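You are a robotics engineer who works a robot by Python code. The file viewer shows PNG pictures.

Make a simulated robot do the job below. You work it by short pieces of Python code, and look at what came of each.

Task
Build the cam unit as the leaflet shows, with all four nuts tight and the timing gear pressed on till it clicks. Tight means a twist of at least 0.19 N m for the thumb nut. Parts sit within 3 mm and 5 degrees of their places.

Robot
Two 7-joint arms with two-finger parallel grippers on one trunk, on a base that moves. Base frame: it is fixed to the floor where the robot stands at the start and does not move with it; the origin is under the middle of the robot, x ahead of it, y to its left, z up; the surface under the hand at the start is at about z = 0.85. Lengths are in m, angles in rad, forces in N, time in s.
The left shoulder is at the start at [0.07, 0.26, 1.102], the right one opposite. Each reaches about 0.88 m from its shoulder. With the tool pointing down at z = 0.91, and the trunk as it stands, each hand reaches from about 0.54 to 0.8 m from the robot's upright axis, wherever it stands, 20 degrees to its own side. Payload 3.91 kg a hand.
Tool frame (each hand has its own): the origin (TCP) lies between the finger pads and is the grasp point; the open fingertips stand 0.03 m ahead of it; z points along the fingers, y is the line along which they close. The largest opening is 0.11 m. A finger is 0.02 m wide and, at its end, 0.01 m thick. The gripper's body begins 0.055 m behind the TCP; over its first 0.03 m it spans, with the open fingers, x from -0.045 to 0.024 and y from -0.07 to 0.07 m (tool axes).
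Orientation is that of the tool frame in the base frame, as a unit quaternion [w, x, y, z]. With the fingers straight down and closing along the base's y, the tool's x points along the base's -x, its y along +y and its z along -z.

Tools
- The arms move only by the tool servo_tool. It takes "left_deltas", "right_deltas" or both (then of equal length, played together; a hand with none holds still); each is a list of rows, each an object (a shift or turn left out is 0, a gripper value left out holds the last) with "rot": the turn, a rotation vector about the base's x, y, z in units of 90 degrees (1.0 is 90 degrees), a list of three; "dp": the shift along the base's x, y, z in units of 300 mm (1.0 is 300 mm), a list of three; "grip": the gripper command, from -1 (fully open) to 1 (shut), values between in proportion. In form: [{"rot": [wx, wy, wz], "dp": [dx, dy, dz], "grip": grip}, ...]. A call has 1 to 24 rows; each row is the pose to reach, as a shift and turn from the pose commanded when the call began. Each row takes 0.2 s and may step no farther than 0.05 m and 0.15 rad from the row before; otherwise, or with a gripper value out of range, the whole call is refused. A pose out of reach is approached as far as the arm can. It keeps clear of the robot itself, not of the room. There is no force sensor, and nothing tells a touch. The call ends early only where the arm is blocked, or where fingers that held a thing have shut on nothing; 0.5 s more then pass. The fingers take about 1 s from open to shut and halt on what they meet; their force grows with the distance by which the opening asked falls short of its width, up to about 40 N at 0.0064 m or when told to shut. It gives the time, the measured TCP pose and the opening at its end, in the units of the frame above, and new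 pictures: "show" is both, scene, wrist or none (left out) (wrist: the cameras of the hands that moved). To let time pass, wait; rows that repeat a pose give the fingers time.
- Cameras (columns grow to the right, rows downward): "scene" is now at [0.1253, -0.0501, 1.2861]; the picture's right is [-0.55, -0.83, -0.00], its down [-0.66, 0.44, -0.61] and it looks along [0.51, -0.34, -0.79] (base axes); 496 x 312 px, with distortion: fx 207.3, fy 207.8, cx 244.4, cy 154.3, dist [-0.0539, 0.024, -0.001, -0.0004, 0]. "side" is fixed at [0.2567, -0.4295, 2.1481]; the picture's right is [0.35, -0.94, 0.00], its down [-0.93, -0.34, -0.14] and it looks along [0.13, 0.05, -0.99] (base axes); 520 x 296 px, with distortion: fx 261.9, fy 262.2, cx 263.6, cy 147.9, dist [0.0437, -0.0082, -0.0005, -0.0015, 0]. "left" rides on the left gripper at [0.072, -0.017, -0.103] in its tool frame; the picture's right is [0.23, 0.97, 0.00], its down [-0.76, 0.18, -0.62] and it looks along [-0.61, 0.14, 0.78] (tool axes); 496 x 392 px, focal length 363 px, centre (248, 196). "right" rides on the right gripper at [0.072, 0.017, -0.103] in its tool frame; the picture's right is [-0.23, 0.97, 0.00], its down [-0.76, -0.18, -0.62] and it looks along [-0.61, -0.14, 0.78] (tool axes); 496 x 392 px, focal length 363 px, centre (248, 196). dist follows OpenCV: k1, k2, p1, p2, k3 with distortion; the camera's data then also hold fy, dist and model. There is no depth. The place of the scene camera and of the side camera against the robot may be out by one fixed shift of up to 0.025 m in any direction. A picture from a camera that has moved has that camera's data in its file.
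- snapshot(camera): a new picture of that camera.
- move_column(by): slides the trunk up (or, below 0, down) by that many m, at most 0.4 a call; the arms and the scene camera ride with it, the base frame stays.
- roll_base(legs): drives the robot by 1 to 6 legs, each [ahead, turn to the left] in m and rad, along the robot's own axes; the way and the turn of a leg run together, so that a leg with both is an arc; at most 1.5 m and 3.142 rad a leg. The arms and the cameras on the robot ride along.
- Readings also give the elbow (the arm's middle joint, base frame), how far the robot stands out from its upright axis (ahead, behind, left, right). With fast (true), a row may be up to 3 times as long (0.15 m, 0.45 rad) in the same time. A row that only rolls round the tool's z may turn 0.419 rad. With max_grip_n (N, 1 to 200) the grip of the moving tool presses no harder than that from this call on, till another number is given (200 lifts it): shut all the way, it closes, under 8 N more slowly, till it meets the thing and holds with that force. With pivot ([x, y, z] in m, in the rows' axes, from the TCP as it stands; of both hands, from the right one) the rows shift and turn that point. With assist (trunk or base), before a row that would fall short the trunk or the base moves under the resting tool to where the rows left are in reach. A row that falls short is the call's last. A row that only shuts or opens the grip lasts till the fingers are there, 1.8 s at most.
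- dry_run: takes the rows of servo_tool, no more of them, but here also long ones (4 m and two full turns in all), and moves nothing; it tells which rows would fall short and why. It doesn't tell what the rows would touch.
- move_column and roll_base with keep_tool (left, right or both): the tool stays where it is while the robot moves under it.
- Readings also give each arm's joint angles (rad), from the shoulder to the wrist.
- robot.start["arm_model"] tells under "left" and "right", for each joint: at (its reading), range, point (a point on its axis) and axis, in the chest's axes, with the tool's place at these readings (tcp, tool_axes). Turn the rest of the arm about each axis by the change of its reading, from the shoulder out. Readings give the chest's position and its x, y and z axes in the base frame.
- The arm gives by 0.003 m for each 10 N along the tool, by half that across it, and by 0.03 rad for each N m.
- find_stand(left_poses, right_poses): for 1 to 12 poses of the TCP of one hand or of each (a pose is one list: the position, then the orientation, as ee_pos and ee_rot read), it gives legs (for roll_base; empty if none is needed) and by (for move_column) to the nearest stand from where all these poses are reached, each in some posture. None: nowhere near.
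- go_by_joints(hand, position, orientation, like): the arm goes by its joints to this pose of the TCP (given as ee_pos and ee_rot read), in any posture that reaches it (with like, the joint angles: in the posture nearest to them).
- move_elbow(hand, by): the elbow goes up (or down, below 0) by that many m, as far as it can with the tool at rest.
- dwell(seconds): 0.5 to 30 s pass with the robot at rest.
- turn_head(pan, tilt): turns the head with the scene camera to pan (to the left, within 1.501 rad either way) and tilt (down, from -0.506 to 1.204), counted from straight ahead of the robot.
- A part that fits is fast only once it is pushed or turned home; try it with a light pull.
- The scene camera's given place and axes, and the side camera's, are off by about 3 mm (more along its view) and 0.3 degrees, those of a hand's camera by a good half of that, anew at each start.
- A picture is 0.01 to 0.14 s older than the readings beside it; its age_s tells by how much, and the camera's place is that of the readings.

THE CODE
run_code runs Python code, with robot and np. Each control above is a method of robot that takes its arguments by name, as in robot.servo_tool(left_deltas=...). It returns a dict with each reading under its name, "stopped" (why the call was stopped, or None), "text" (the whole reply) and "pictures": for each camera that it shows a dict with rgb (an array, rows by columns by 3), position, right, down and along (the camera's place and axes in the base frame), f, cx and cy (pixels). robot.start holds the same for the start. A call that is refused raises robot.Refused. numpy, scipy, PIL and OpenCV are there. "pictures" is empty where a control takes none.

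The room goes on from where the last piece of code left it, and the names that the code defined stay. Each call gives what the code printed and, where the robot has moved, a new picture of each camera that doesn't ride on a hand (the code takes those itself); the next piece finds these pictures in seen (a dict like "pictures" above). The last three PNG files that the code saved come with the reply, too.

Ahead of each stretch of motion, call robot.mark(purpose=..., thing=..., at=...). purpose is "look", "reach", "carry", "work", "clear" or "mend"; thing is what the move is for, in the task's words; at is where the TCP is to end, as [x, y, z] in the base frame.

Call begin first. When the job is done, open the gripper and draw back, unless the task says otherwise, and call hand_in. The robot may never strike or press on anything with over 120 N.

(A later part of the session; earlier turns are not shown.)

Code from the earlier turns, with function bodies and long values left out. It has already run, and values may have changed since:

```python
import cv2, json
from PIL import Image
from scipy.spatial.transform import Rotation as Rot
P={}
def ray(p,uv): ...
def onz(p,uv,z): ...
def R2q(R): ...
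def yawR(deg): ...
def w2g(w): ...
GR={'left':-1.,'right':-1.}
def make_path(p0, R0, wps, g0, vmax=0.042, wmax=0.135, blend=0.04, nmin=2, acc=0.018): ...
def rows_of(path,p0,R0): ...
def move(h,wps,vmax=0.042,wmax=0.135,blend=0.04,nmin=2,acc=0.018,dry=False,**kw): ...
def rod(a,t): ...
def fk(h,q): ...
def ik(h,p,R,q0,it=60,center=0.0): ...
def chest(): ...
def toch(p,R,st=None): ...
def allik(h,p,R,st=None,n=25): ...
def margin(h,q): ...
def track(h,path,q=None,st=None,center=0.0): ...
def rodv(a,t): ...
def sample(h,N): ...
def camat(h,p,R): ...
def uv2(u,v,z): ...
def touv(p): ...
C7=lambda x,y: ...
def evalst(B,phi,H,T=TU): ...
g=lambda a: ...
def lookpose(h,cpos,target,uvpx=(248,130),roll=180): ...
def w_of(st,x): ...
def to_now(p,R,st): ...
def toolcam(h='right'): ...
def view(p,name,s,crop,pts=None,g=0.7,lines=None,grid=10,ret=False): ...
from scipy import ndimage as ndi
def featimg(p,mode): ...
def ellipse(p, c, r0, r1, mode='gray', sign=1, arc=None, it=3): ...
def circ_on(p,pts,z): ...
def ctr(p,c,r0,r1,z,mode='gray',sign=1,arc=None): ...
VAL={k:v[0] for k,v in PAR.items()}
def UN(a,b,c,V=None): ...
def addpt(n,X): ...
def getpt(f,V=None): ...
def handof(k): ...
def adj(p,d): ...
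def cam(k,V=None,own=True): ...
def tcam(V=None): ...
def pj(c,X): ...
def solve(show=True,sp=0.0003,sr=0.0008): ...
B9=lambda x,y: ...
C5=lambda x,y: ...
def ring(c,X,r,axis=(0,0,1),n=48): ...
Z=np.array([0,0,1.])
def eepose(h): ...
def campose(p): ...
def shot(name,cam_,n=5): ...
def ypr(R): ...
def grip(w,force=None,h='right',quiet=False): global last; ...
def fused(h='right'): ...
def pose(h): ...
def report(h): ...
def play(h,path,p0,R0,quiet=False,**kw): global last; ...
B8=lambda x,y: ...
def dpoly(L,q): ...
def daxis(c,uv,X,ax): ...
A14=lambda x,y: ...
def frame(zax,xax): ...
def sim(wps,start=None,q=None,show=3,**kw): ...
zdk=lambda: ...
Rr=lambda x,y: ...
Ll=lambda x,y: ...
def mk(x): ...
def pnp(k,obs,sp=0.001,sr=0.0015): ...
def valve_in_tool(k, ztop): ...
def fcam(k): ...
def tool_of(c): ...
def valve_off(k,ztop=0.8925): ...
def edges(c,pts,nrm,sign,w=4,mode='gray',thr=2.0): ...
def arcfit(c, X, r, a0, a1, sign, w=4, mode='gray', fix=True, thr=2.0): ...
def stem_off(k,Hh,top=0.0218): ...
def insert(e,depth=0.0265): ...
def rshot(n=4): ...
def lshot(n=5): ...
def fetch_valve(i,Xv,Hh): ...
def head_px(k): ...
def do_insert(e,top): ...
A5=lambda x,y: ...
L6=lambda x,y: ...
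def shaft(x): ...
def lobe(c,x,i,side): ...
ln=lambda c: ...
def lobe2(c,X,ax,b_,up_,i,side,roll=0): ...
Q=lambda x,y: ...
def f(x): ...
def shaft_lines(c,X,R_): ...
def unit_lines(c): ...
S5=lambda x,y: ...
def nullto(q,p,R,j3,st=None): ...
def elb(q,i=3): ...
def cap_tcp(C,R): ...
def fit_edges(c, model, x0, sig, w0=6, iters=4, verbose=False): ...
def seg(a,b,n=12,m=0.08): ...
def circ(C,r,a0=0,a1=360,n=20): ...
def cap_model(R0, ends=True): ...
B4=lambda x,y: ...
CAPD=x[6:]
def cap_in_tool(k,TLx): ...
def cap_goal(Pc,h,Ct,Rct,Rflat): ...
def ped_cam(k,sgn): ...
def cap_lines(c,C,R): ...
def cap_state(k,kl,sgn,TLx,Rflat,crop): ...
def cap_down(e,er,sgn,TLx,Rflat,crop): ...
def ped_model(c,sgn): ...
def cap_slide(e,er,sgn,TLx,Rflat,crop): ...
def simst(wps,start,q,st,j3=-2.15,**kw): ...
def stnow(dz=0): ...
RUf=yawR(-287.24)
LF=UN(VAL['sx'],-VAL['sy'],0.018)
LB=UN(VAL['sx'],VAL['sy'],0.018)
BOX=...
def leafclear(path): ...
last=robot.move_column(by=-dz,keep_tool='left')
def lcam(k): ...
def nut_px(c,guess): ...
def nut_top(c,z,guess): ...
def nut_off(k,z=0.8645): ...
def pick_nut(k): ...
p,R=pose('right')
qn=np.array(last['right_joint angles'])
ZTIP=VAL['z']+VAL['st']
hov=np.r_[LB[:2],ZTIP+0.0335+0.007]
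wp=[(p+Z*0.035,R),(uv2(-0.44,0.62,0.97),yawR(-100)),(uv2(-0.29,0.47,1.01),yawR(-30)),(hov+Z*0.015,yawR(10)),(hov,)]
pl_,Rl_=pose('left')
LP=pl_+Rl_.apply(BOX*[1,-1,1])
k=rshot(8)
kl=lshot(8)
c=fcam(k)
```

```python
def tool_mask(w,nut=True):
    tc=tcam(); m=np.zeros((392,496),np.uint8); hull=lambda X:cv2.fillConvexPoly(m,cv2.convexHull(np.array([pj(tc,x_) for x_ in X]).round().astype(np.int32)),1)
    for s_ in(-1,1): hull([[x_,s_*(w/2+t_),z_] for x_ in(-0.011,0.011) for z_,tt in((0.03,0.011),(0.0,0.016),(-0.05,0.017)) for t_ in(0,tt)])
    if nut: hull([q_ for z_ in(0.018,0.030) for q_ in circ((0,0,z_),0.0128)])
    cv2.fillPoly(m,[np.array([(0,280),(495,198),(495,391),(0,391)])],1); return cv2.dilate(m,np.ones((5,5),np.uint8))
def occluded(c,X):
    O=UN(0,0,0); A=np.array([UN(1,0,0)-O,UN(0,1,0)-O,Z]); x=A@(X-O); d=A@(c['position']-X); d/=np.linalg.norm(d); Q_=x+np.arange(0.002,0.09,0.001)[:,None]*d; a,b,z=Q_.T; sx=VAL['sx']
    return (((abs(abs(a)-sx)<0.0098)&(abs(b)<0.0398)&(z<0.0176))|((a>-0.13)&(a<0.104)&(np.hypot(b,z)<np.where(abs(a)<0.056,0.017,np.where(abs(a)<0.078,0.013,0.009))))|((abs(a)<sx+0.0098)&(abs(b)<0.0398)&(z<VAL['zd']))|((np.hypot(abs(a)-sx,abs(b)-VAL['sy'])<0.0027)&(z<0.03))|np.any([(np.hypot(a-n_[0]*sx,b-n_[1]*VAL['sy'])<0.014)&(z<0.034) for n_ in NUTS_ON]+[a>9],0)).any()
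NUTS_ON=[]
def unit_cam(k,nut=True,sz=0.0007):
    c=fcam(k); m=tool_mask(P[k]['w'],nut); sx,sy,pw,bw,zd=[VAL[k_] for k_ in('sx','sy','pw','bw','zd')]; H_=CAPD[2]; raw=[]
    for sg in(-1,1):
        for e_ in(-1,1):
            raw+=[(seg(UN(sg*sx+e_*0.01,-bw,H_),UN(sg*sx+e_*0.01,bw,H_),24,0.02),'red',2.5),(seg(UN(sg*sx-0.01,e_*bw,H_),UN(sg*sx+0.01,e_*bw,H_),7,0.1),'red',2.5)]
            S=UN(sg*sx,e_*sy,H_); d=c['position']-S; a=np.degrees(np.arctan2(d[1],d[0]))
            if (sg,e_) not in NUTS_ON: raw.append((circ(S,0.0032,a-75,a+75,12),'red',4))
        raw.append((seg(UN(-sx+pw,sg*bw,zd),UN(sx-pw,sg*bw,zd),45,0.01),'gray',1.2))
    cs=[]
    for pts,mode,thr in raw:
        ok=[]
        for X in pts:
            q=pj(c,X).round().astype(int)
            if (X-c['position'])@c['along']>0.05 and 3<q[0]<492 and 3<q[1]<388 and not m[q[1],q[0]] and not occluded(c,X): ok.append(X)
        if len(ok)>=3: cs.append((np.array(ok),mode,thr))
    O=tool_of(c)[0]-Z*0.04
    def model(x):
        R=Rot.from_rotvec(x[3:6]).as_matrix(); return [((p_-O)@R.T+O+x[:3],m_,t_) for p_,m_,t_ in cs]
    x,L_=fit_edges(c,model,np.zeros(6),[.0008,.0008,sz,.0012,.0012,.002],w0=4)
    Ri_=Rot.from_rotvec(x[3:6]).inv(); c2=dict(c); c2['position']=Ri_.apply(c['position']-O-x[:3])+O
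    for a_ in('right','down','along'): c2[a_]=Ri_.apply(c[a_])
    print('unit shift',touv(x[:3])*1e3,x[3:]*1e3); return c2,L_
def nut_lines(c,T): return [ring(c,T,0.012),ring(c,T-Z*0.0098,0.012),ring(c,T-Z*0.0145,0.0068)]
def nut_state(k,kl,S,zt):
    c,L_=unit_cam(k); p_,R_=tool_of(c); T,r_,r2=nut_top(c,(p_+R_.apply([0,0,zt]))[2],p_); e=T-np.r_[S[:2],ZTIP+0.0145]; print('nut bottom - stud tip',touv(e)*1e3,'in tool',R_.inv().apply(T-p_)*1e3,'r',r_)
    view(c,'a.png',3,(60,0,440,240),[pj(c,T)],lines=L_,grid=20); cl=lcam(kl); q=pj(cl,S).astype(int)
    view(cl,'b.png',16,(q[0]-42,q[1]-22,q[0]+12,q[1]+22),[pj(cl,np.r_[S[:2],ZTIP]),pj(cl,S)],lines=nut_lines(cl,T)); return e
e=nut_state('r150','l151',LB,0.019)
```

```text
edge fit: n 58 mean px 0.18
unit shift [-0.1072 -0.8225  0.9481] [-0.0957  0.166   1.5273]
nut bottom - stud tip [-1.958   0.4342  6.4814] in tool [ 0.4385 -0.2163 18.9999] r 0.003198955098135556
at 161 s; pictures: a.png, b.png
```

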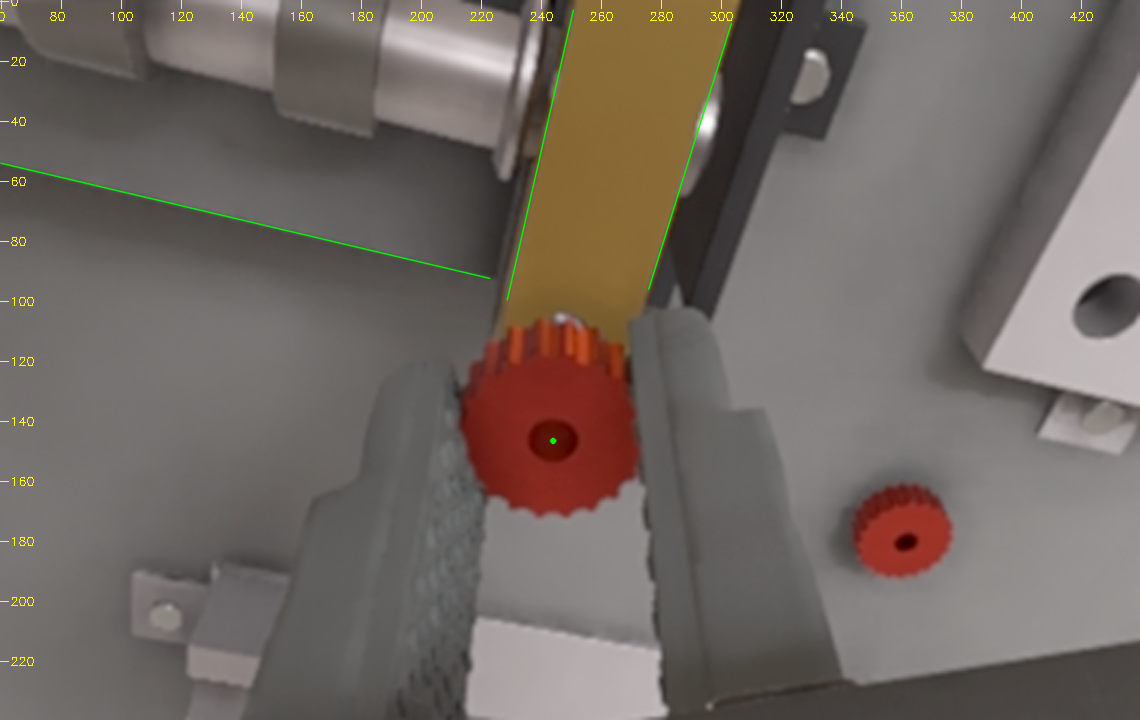

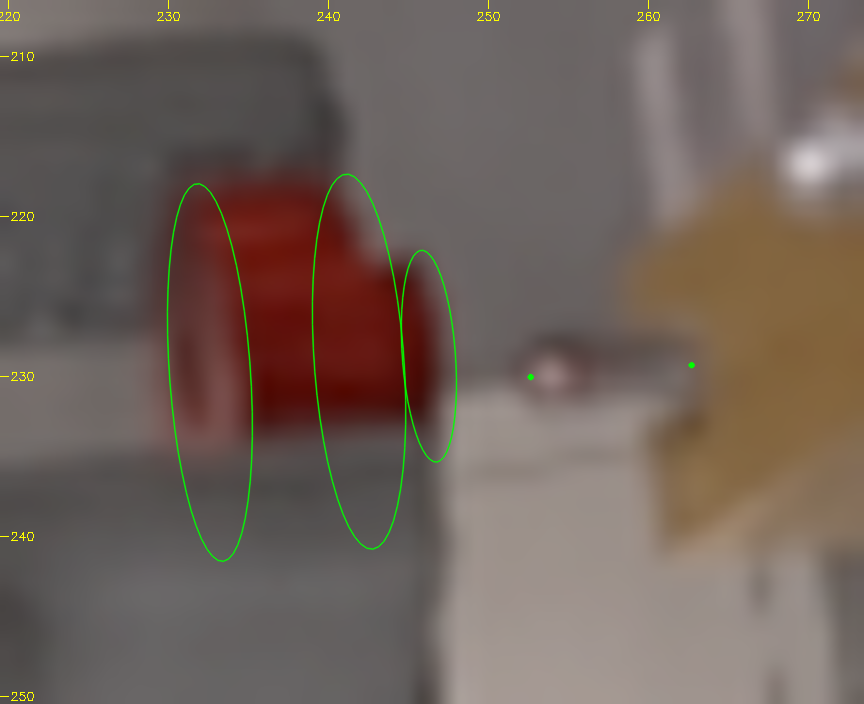

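```python
p,R=pose('right'); move('right',[(p-uv2(-0.002,0.0001,0.0072)+Z*0.001,R)],nmin=3)
e=nut_state(rshot(6),lshot(6),LB,0.019)
```

```text
t 162.3 cmd [-0.2302  0.3528  0.9842] [10.  0.  0.] | ee [-0.5  0.   0.8] cam [-1.3  1.4  1.5] fk [-0.4 -0.4  1.2] | rot [ 3.4  3.  -2.3] [ 2.8  2.4 -1.3] | w 0.0226 q [ 1.64  0.3  -2.1   2.14 -1.1  -0.21 -2.8 ] elb u -0.37 H 1.3508 
edge fit: n 57 mean px 0.17
unit shift [ 0.0609 -0.2557  1.4778] [-0.2131  0.1534  1.6708]
nut bottom - stud tip [0.7038 0.4906 0.4684] in tool [ 0.4414 -0.2263 18.9997] r 0.0031666817934487774
at 162 s; pictures: scene, side, a.png, b.png
```

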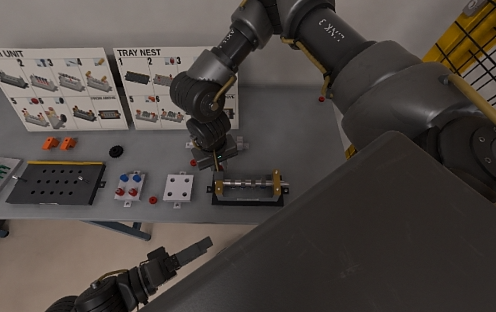

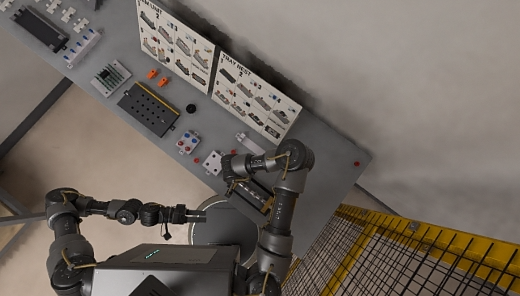

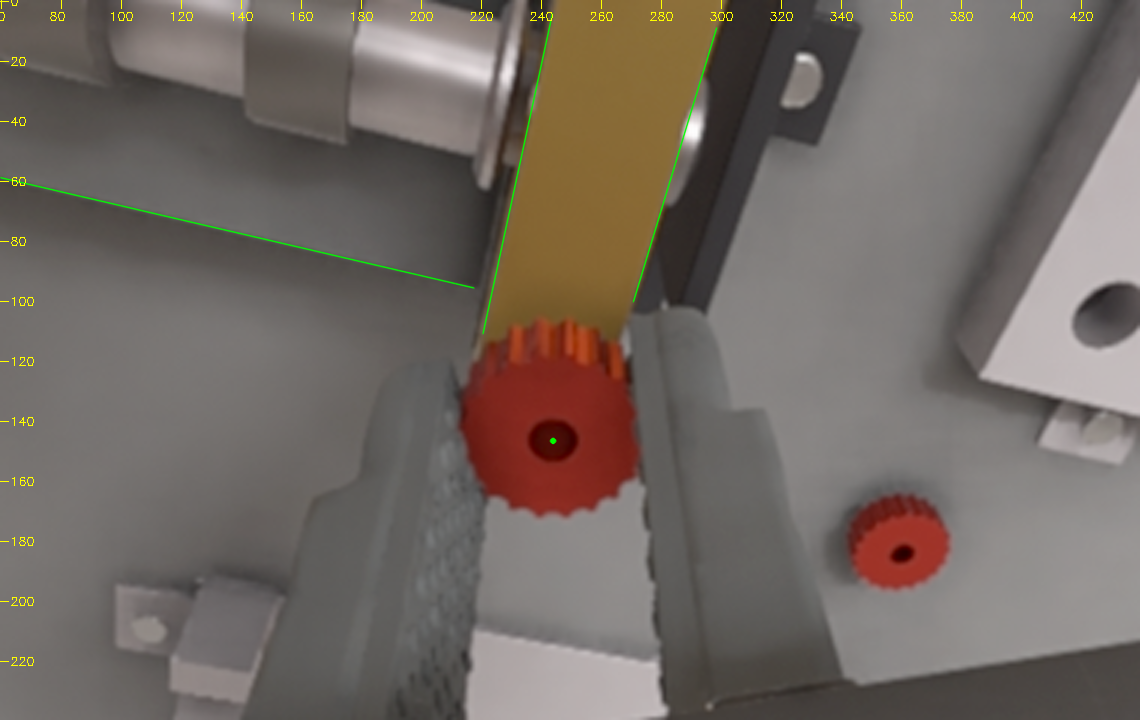

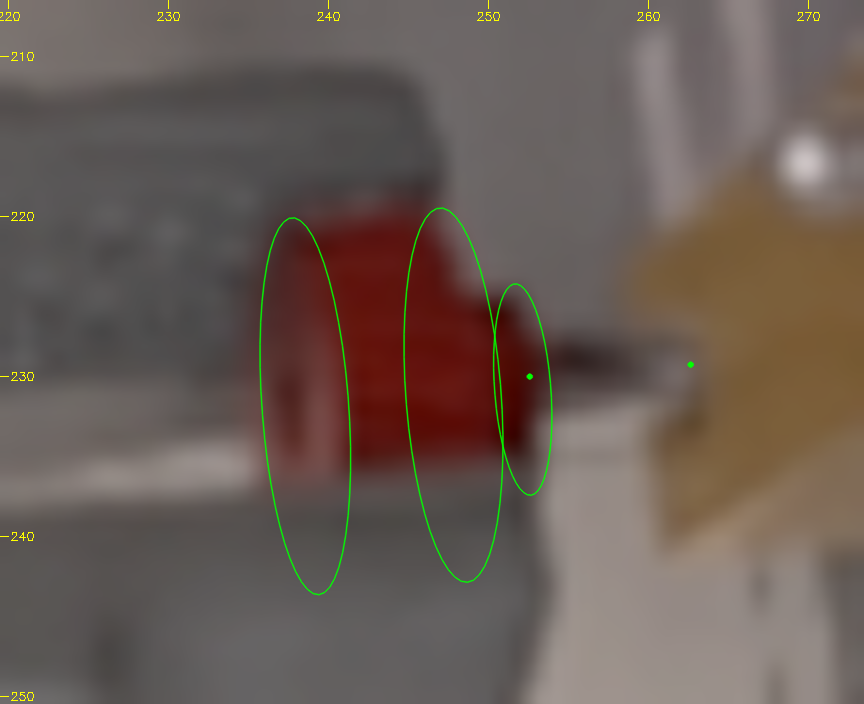

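```python
def nut_h_left(kl,S):
    # height of the nut's underside over the cap, from the far edge of its top and the near edge of its collar
    c=lcam(kl); a=c['rgb'].astype(np.float32); I=(a[...,0]-a[...,1])/(a[...,0]+a[...,1]+8); zs=np.arange(-0.006,0.045,0.0001)
    q=np.array([pj(c,S+Z*z_) for z_ in zs]); pr=np.mean([ndi.map_coordinates(I,[q[:,1]+d_,q[:,0]],order=1) for d_ in(-2,-1,0,1,2)],0); on=np.where(pr>0.3)[0]
    if len(on)<50: return None
    j=on[0]
    while j>0 and pr[j]>0.2: j-=1
    j2=on[-1]
    while j2<len(zs)-1 and pr[j2]>0.15: j2+=1
    return round(zs[on[0]]*1e3,1),round(zs[j2]*1e3,1)
def nut_h_right(k,S):
    c,L_=unit_cam(k); p_,R_=tool_of(c); T,r_,r2=nut_top(c,p_[2]-0.019,p_); o,d=ray(c,pj(c,T)); t=((S-o)[:2]@d[:2])/(d[:2]@d[:2]); X=o+t*d
    print('top over cap %.1f'%((X[2]-S[2])*1e3),'miss',(touv(X-S)[:2]*1e3).round(2),'tcp off',(touv(p_-S)*1e3).round(2),'nut in tool',(R_.inv().apply(X-p_)*1e3).round(2),'px',pj(c,T).round(1)); return X,p_
print([nut_h_left(k_,LB) for k_ in('l151','l153')])
robot.mark(purpose='work',thing='thumb nut 1',at=(LB+Z*0.033).tolist())
p,R=pose('right'); play('right',[(p+uv2(-0.0005,-0.0002,-d_),R,1.0) for d_ in(0.0005,0.002,0.004)],p,R)
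k=rshot(); kl=lshot(); print(k,kl,nut_h_left(kl,LB)); nut_h_right(k,LB)
def nutviews(kls,S,name='b.png',s=10):
    q=pj(cam('l2'),S).astype(int); Image.fromarray(np.hstack([view(P[k_],'',s,(q[0]-36,q[1]-24,q[0]+12,q[1]+24),ret=True) for k_ in kls])).save(name)
nutviews(['l153',kl],LB,s=14)
```

```text
[(np.float64(17.3), np.float64(35.6)), (np.float64(9.8), np.float64(29.9))]
t 163.2 cmd [-0.2307  0.3526  0.9802] [10.  0.  0.] | ee [-0.1 -0.3  0.7] cam [-1.8  0.1  0.9] fk [-1.1 -0.4  1.6] | rot [ 3.4  3.  -2.3] [ 4.2  1.4 -1.2] | w 0.0226 q [ 1.63  0.3  -2.1   2.14 -1.1  -0.22 -2.8 ] elb u -0.37 H 1.3508 
r154 l155 (np.float64(5.8), np.float64(26.5))
edge fit: n 54 mean px 0.17
unit shift [ 0.4593 -0.8302  0.7846] [-0.1871  0.2293  1.4969]
top over cap 22.2 miss [-0.3   0.07] tcp off [ 0.07  0.45 41.18] nut in tool [ 0.46 -0.23 18.97] px [243.9 146.4]
at 163 s; pictures: scene, side, b.png
```

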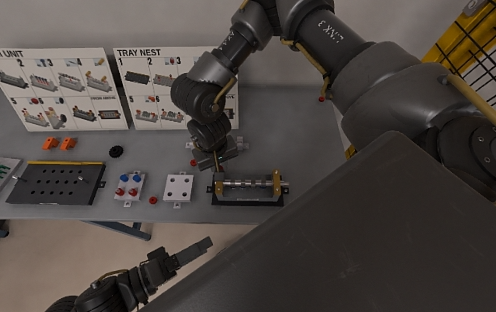

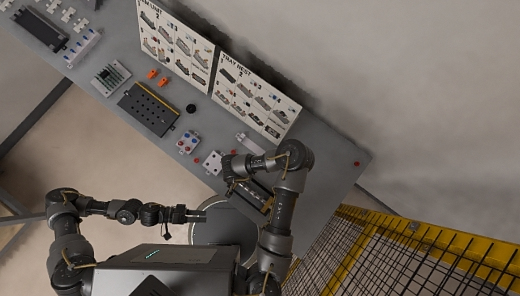

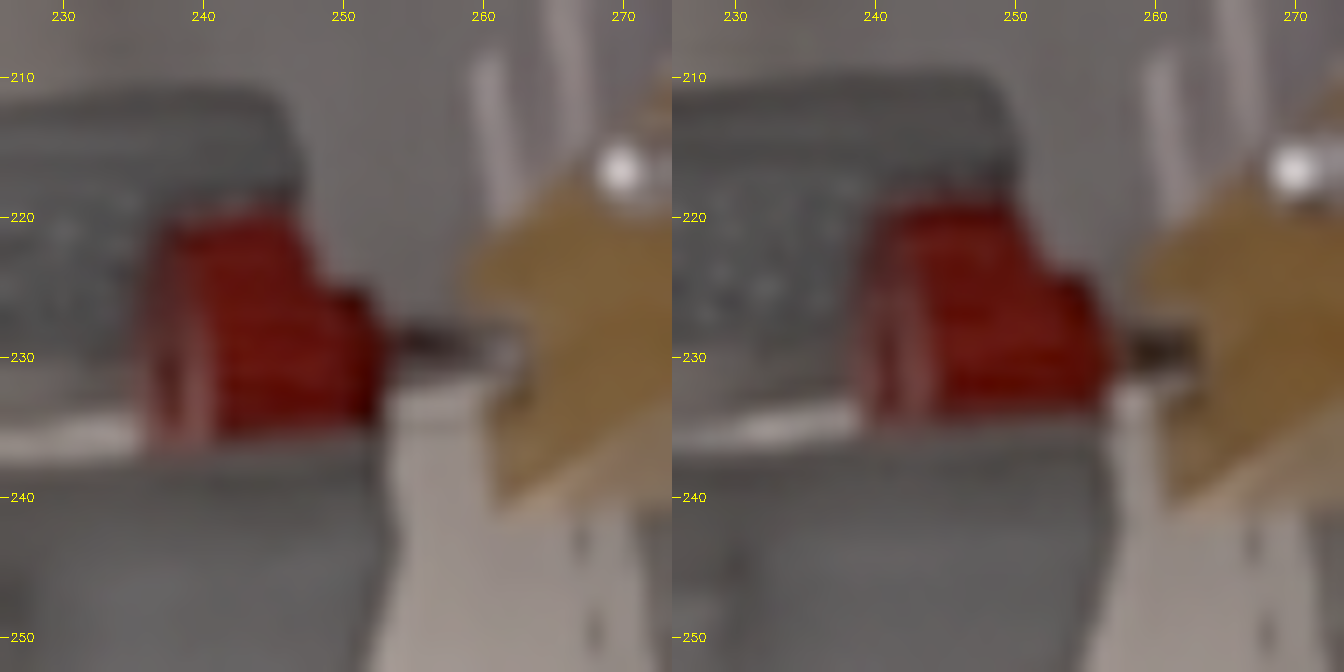

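```python
p,R=pose('right'); play('right',[(p-Z*d_,R,1.0) for d_ in(0.0012,0.0025)],p,R)
k=rshot(); kl=lshot(); print(k,kl,nut_h_left(kl,LB)); nut_h_right(k,LB)
nutviews(['l155',kl],LB,s=14)
```

```text
t 164.0 cmd [-0.2307  0.3526  0.9777] [10.  0.  0.] | ee [-1.   0.1  0.9] cam [-2.2  0.3 -0.1] fk [-1.5 -0.8  0. ] | rot [ 0.8  1.9 -4.3] [ 0.2  2.7 -1.6] | w 0.023 q [ 1.62  0.3  -2.1   2.13 -1.1  -0.23 -2.8 ] elb u -0.36 H 1.3508 
r156 l157 (np.float64(1.0), np.float64(22.9))
edge fit: n 55 mean px 0.2
unit shift [ 0.1256 -0.8816  1.8245] [-0.1268  0.2238  1.0869]
top over cap 18.8 miss [-0.65  0.15] tcp off [-0.26  0.78 37.25] nut in tool [ 0.76 -0.11 18.48] px [244.  146.4]
at 164 s; pictures: scene, side, b.png
```

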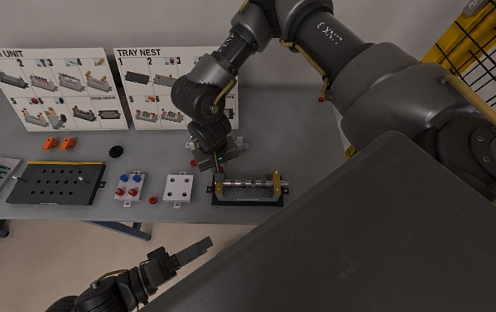

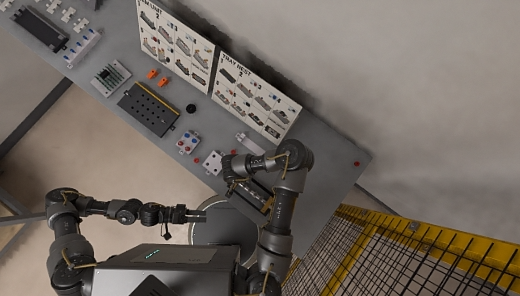

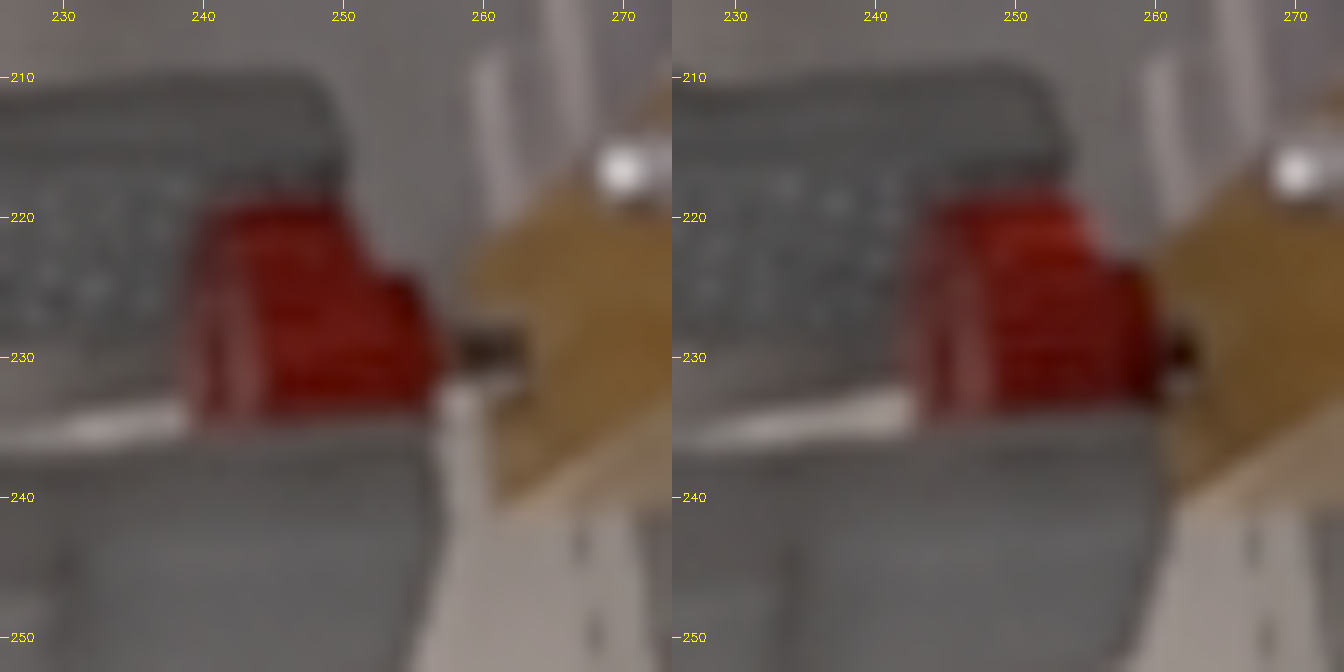

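```python
def roll_path(p,R,ang,dp,g,step=0.40):
    n=max(2,int(np.ceil(abs(ang)/step))+1); v=np.ones(n); v[0]=v[-1]=0.5; s_=np.cumsum(v)/v.sum()
    return [(p+np.array(dp)*f_,R*Rot.from_rotvec([0,0,ang*f_]),g) for f_ in s_]
def rows_of(path,p0,R0):
    out=[];prev=np.zeros(3)
    for p_,R_,g in path:
        rv=(R_*R0.inv()).as_rotvec(); a=np.linalg.norm(rv)
        if a>1e-6:
            alt=rv/a*(a-2*np.pi)
            if np.linalg.norm(alt-prev)<np.linalg.norm(rv-prev): rv=alt
        prev=rv; out.append({'dp':[float(x) for x in (p_-p0)/0.3],'rot':[float(x) for x in rv/(np.pi/2)],'grip':g})
    return out
def roll(ang,dp=(0,0,0),step=0.40,**kw):
    p,R=pose('right'); path=roll_path(p,R,ang,dp,GR['right'],step)
    try: play('right',path,p,R,**kw)
    except robot.Refused as ex:
        print('refused:',ex); play('right',path,p,R,fast=True,**kw)
J7=lambda:last['right_joint angles'][6]
roll(2.85-J7(),uv2(0.0002,-0.0004,-0.0022))
k=rshot(); kl=lshot(); print(k,kl,nut_h_left(kl,LB)); nut_h_right(k,LB)
nutviews(['l157',kl],LB,s=14); view(P[k],'a.png',4,(120,20,370,230))
```

```text
t 167.8 cmd [-0.2305  0.3522  0.9755] [46.2  0.   0. ] | ee [-0.5 -1.   0.7] cam [-1.4  1.1  2.2] fk [-1.1  0.4  0.9] | rot [-0.   0.   0.7] [-0.4 -1.   2.3] | w 0.0229 q [ 1.55  0.33 -2.    2.12 -1.21 -0.24  2.83] elb u -0.38 H 1.3507 
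r158 l159 None
edge fit: n 61 mean px 0.49
unit shift [ 1.214  -0.087  -0.1198] [ 0.9987  0.4407 -0.0686]
top over cap 17.2 miss [-0.12  0.14] tcp off [-0.43 -0.58 38.06] nut in tool [-0.61 -0.47 20.81] px [243.9 146.4]
at 168 s; pictures: scene, side, b.png, a.png
```

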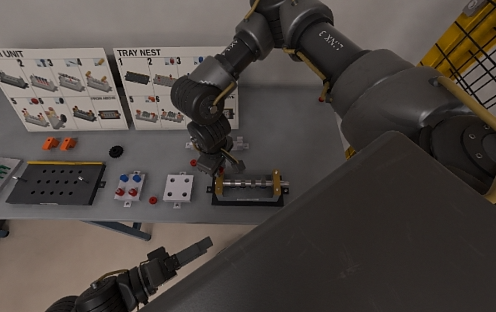

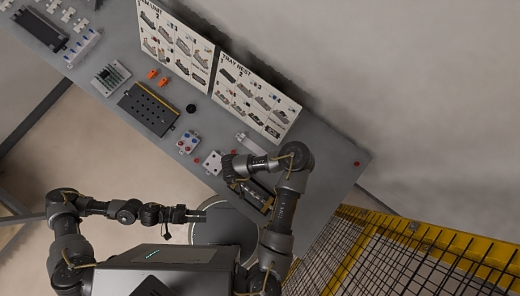

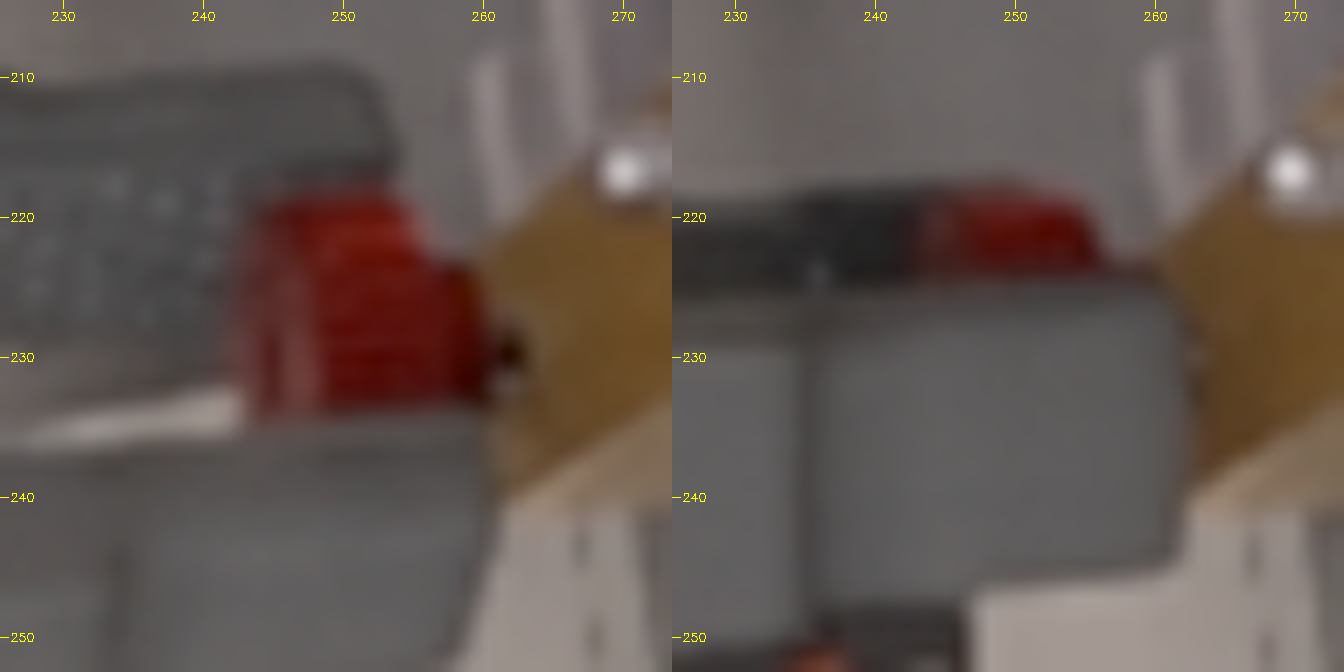

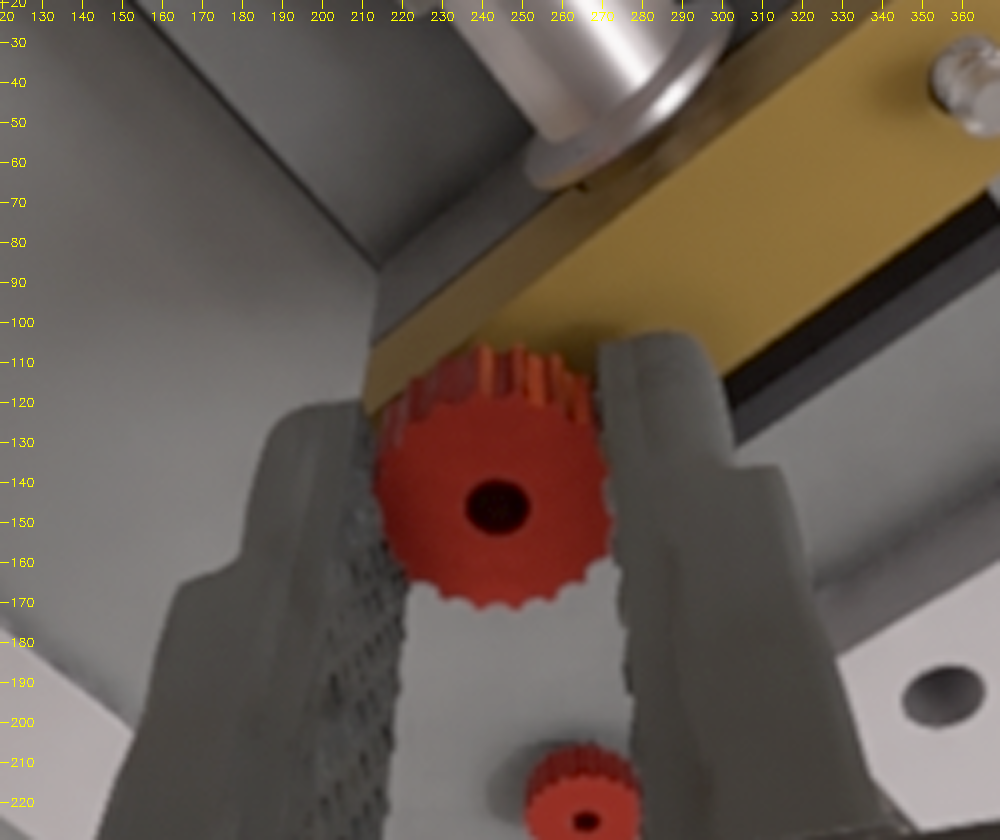

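```python
def rib_phase(k):
    c=tcam()|{'rgb':P[k]['rgb']}; q=nut_px(c,np.array([244,146])); q=ellipse(c,q,2,13,'R',1)[0]; T=onz(c,q,0.019); I=featimg(c,'red')
    th=np.radians(np.arange(126,234,0.5)); pr=np.mean([ndi.map_coordinates(I,np.array([pj(c,T+r_*np.array([np.cos(t),np.sin(t),0]))[::-1] for t in th]).T,order=1) for r_ in(0.0114,0.0118,0.0122)],0)
    pr=pr-np.polyval(np.polyfit(th,pr,2),th); z=(pr*np.exp(20j*th)).sum(); return round(float(np.degrees(np.angle(z))/20),2)
print([rib_phase(k_) for k_ in('r150','r154','r156','r158')])
def rewind(dz=0.0,to=-2.82):
    grip(0.034,quiet=True); roll(to-J7(),Z*dz)
rewind()
k=rshot(); kl=lshot(); print(k,kl,nut_h_left(kl,LB),rib_phase(k)); X,p_=nut_h_right(k,LB)
nutviews(['l157',kl],LB,s=14); view(P[k],'a.png',4,(120,20,370,230))
```

```text
[4.64, 4.61, 4.66, 4.2]
t 172.3 cmd [-0.2305  0.3522  0.9755] [10.5  0.   0. ] | ee [-1.2 -1.2 -2.1] cam [-2.6  1.4 -0.8] fk [0.7 0.3 0.7] | rot [-3.4 -2.9  0.7] [-2.6 -0.6  3.4] | w 0.0337 q [ 1.71  0.23 -2.26  2.14 -0.94 -0.21 -2.79] elb u -0.34 H 1.3503 
r160 l161 (np.float64(-0.4), np.float64(21.8)) 5.05
edge fit: n 54 mean px 0.18
unit shift [-0.378  -0.1897  0.1863] [-0.2746  0.192   1.1041]
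top over cap 17.8 miss [-0.66  0.15] tcp off [ 0.16 -0.4  34.86] nut in tool [-0.07 -0.94 17.06] px [242.3 150.5]
at 172 s; pictures: scene, side, b.png, a.png
```

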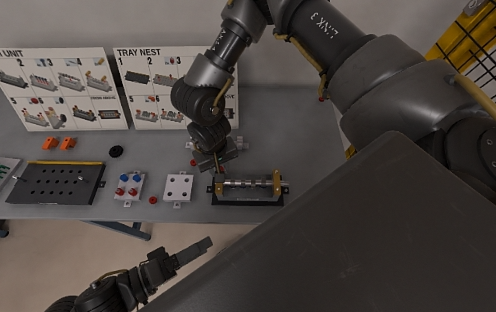

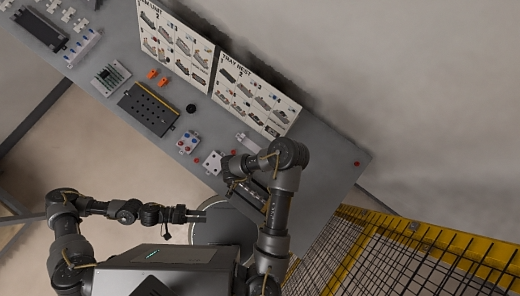

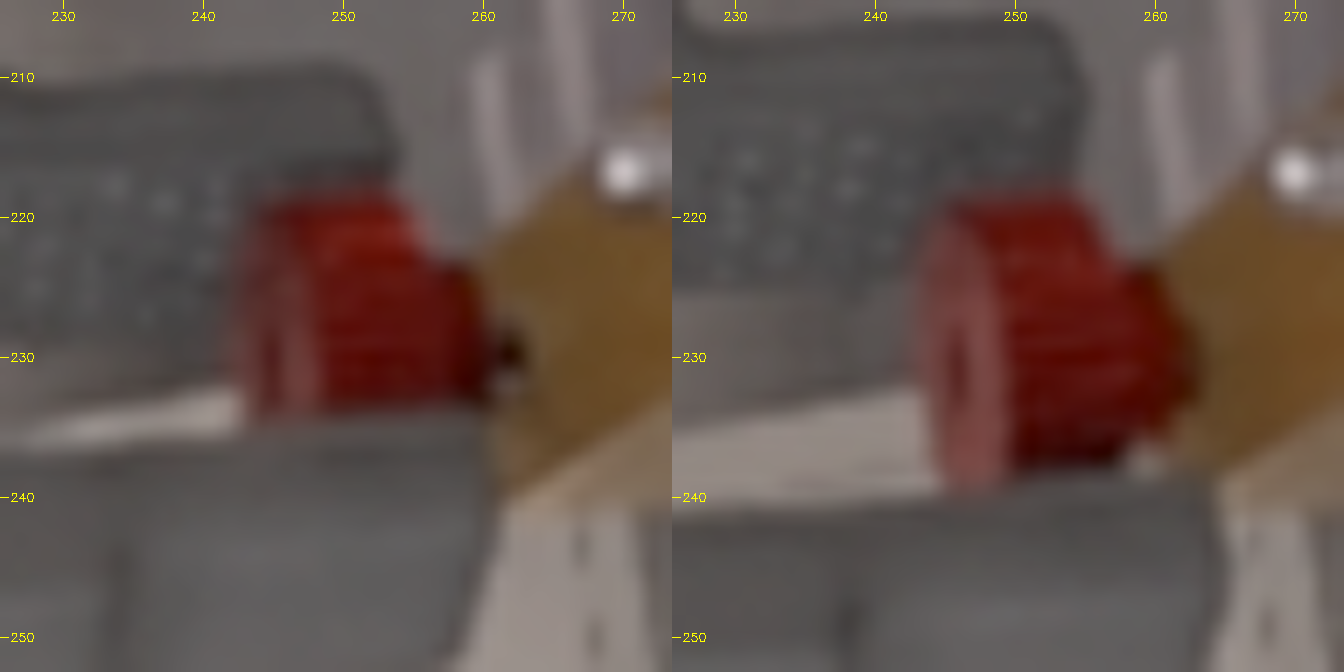

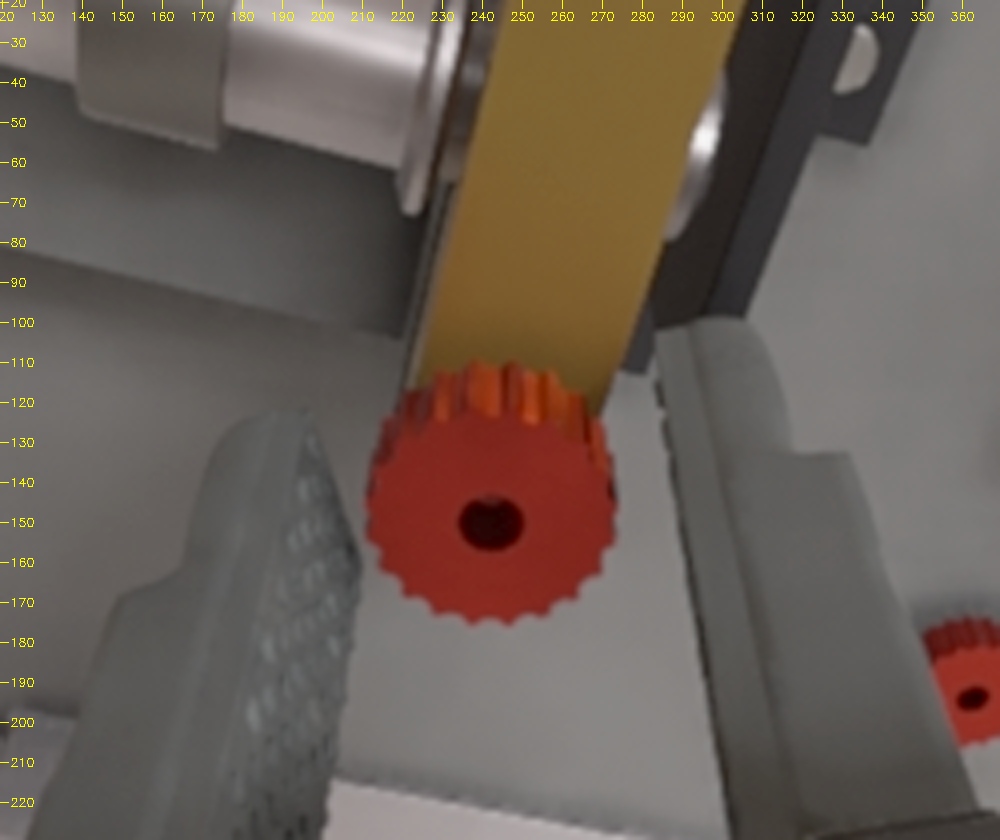

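```python
def twist(k):
    R=pose('right')[1]; return [round(float(-(x_*R.inv()).as_rotvec()[2]*1e3),1) for x_ in (P[k]['R'],campose(P[k])[1])]
def stroke(k,S,X,p_,force=15,feed=0.0011,ang=None,step=0.40):
    p,R=pose('right'); d=(X-p_)-R.apply([0,-0.0002,0.0187]); d=np.clip(d*0.8,-0.0015,0.0015)
    ang=2.85-J7() if ang is None else ang
    pre=[(p+d,R,GR['right'])] if np.linalg.norm(d)>0.0005 else []
    if not pre: d=d*0
    play('right',pre+[(p+d,R,1.0)]+roll_path(p+d,R,ang,-Z*feed,1.0,step),p,R,max_grip_n=force)
    k2=rshot(); sl=(rib_phase(k2)-rib_phase(k)+9)%18-9; print('turned',round(np.degrees(ang)),'rib shift',round(sl,1),'lag mrad',twist(k2),k2); return sl,k2
def look_nut(S):
    k=rshot(); kl=lshot(); print(k,kl,'left',nut_h_left(kl,S)); X,p_=nut_h_right(k,S); return k,kl,X,p_
kls=[kl]
for i in range(3):
    sl,k2=stroke(k,LB,X,p_)
    if abs(sl)>2.5 or i==2: break
    rewind(); k,kl,X,p_=look_nut(LB); kls.append(kl)
nut_h_right(k2,LB); nutviews(kls,LB); view(P[k2],'a.png',4,(120,20,370,230))
```

```text
t 177.3 cmd [-0.231   0.3526  0.9757] [47.1  0.   0. ] | ee [-0.6 -1.2 -0. ] cam [-1.4  0.1 -0.3] fk [ 0.3 -0.1  1.5] | rot [ 0.4 -5.6 -1.9] [ 1.2 -5.5  0.4] | w 0.0228 q [ 1.54  0.33 -1.99  2.13 -1.22 -0.24  2.82] elb u -0.38 H 1.3498 
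turned 323 rib shift 8.6 lag mrad [1.9, -0.4] r162
edge fit: n 63 mean px 0.48
unit shift [ 1.5746  0.0621 -1.0346] [ 1.0766  0.5109 -0.8636]
top over cap 16.4 miss [-0.11  0.13] tcp off [-1.36 -1.01 37.56] nut in tool [-1.74 -0.43 21.15] px [244.7 148.4]
at 177 s; pictures: scene, side, b.png, a.png
```

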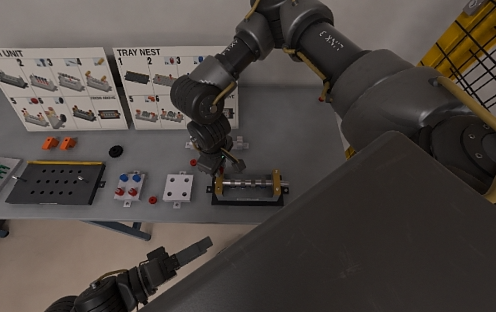

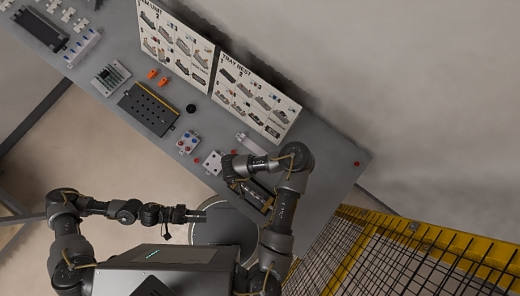

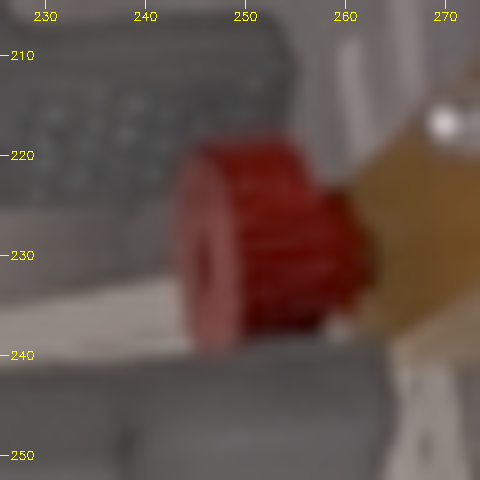

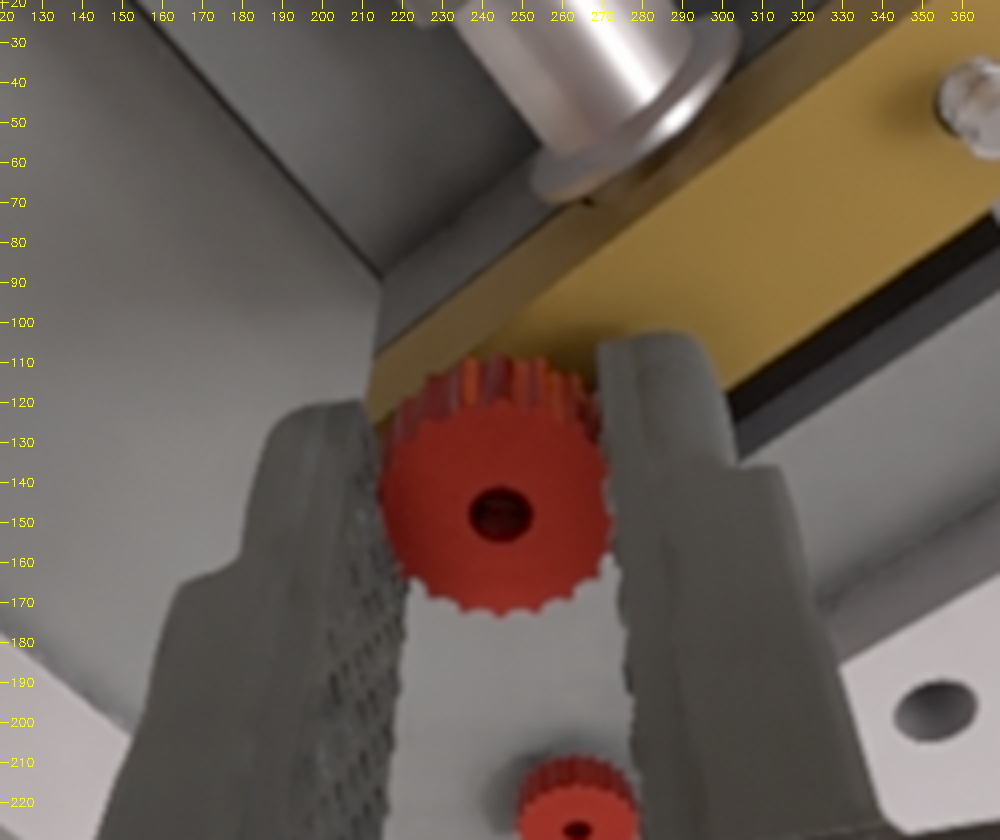

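```python
def stroke(k,S,X,p_,force=15,feed=0.0011,ang=None,step=0.40):
    p,R=pose('right'); d=(X-p_)-R.apply([0,-0.0002,0.0187]); d=np.clip(d*0.8,-0.0015,0.0015)
    pre=[(p+d,R,GR['right'])] if np.linalg.norm(d)>0.0005 else []
    if not pre: d=d*0
    play('right',pre+[(p+d,R,1.0)],p,R,quiet=True,max_grip_n=force)
    k1=rshot(); ang=2.85-J7() if ang is None else ang
    roll(ang,-Z*feed,step)
    k2=rshot(); sl=(rib_phase(k2)-rib_phase(k1)+9)%18-9; print('turned',round(np.degrees(ang)),'ribs',rib_phase(k),rib_phase(k1),rib_phase(k2),'w',P[k1]['w'],P[k2]['w'],'lag mrad',twist(k1),twist(k2),k2); return sl,k2
rewind(); k,kl,X,p_=look_nut(LB); kls.append(kl)
nutviews(kls,LB,s=14)
if X[2]-LB[2]<0.0172: sl,k2=stroke(k,LB,X,p_)
```

```text
t 181.8 cmd [-0.231   0.3526  0.9757] [10.2  0.   0. ] | ee [0.1 0.4 0.8] cam [-0.9 -0.1  0.3] fk [-0.1 -0.3  0.6] | rot [-0.8 -1.9  1.7] [-0.9 -1.   4.2] | w 0.0338 q [ 1.7   0.23 -2.25  2.13 -0.94 -0.21 -2.79] elb u -0.35 H 1.3521 
r163 l164 left (np.float64(-0.5), np.float64(21.1))
edge fit: n 55 mean px 0.2
unit shift [ 0.5562 -0.4743  1.5494] [-0.2278  0.2207  2.6388]
top over cap 17.0 miss [-0.65  0.14] tcp off [ 0.19  0.27 35.68] nut in tool [ 0.5  -0.65 18.66] px [242.7 147. ]
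t 187.3 cmd [-0.2316  0.3524  0.9747] [46.9  0.   0. ] | ee [-0.4  0.7 -0.2] cam [-1.5  0.6  1. ] fk [-1.4  0.5 -0.2] | rot [-0.   0.  -0.5] [-0.3 -1.2 -0.2] | w 0.0229 q [ 1.55  0.33 -2.    2.13 -1.2  -0.24  2.82] elb u -0.38 H 1.3496 
turned 323 ribs -5.04 -5.11 4.3 w 0.0236 0.0229 lag mrad [640.5, 637.3] [0.5, 0.2] r166
at 187 s; pictures: scene, side, b.png
```

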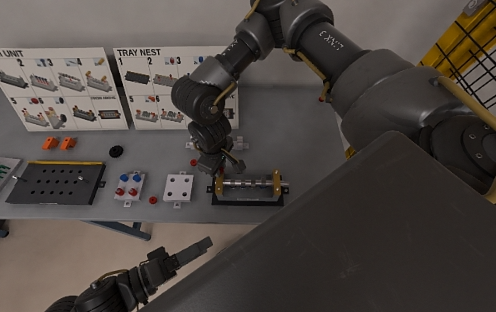

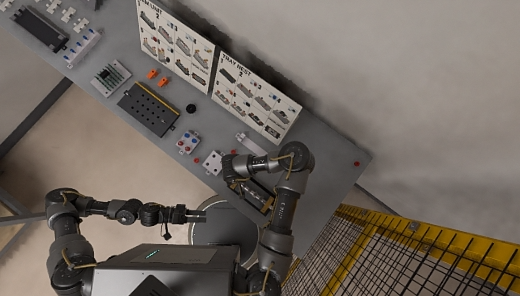

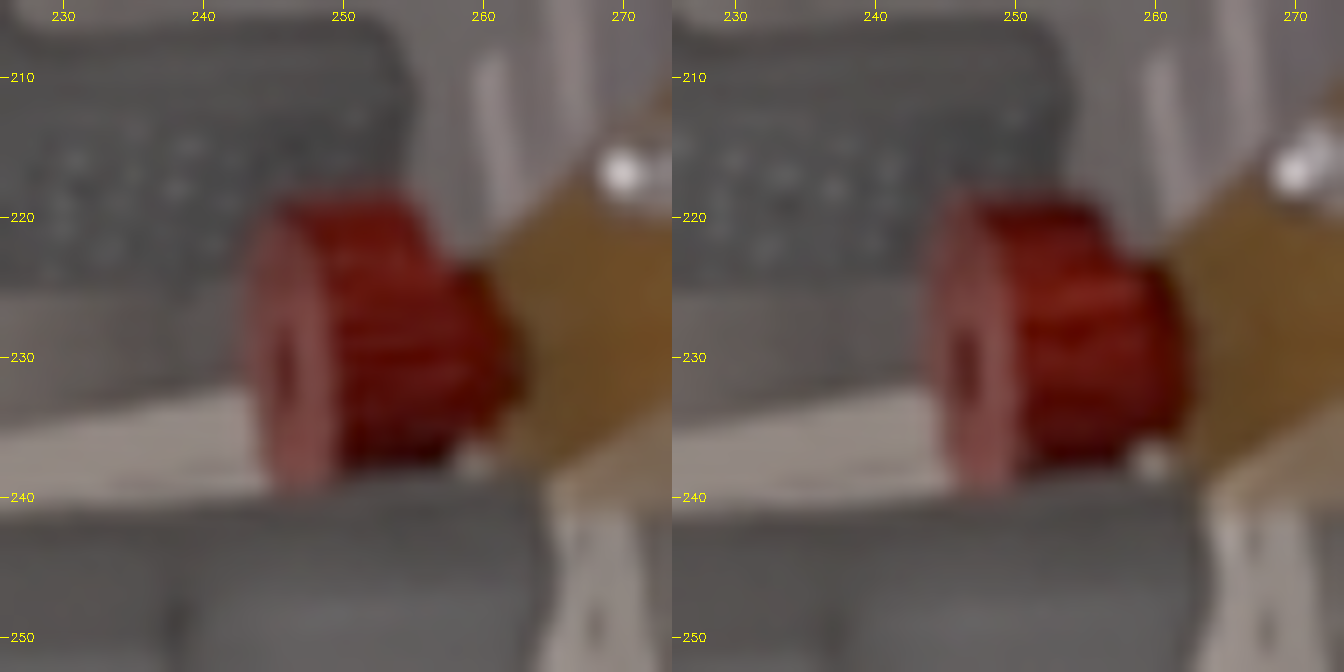

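```python
A315=np.radians(315)
def rewind(dz=0.0,ang=A315):
    grip(0.034,quiet=True); roll(-ang,Z*dz,quiet=True)
def twist(k):
    R=pose('right')[1]; return [round(float((x_*R.inv()).as_rotvec()[2]*1e3),1) for x_ in (P[k]['R'],campose(P[k])[1])]
def close_on(X,p_,force):
    p,R=pose('right'); d=(X-p_)-R.apply([0,-0.0002,0.0187]); d=np.clip(d*0.7,-0.0015,0.0015)
    pre=[(p+d,R,GR['right'])] if np.linalg.norm(d)>0.0005 else []
    if not pre: d=d*0
    play('right',pre+[(p+d,R,1.0)],p,R,quiet=True,max_grip_n=force); k1=rshot(); print('shut: ribs',rib_phase(k1),'w',P[k1]['w'],'lag',twist(k1)); return k1
def turn(k1,ang=A315,step=0.40):
    roll(ang,-Z*0.001*ang/(2*np.pi),step,quiet=True)
    k2=rshot(); sl=(rib_phase(k2)-rib_phase(k1)+9)%18-9; print('turned',round(np.degrees(ang)),'rib shift',round(sl,1),'w',P[k2]['w'],'lag mrad',twist(k2),'J7',J7(),k2); return sl,k2
for i in range(2):
    rewind(); k,kl,X,p_=look_nut(LB); kls.append(kl)
    if X[2]-LB[2]<0.0155: break
    k1=close_on(X,p_,15); sl,k2=turn(k1)
    if abs(sl)>2: break
nutviews(kls[-3:],LB); view(P[k],'a.png',6,(180,80,310,200))
```

```text
r167 l168 left (np.float64(-0.9), np.float64(19.9))
edge fit: n 57 mean px 0.2
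unit shift [-0.1141 -0.3798  0.3205] [-0.2146  0.1372  1.5163]
top over cap 16.4 miss [-0.66  0.05] tcp off [-0.4  -0.27 35.11] nut in tool [-0.15 -0.33 18.74] px [244.  148.1]
shut: ribs -4.44 w 0.023 lag [-1.3, 0.9]
turned 315 rib shift -0.1 w 0.023 lag mrad [-4.2, -1.9] J7 2.826 r170
r171 l172 left (np.float64(-1.7), np.float64(19.0))
edge fit: n 56 mean px 0.24
unit shift [0.7543 0.2677 0.9713] [-0.2132  0.0801  1.2341]
top over cap 15.4 miss [-0.6   0.05] tcp off [-0.39 -0.36 34.1 ] nut in tool [-0.3  -0.3  18.73] px [244.1 148.5]
at 201 s; pictures: scene, side, b.png, a.png
```

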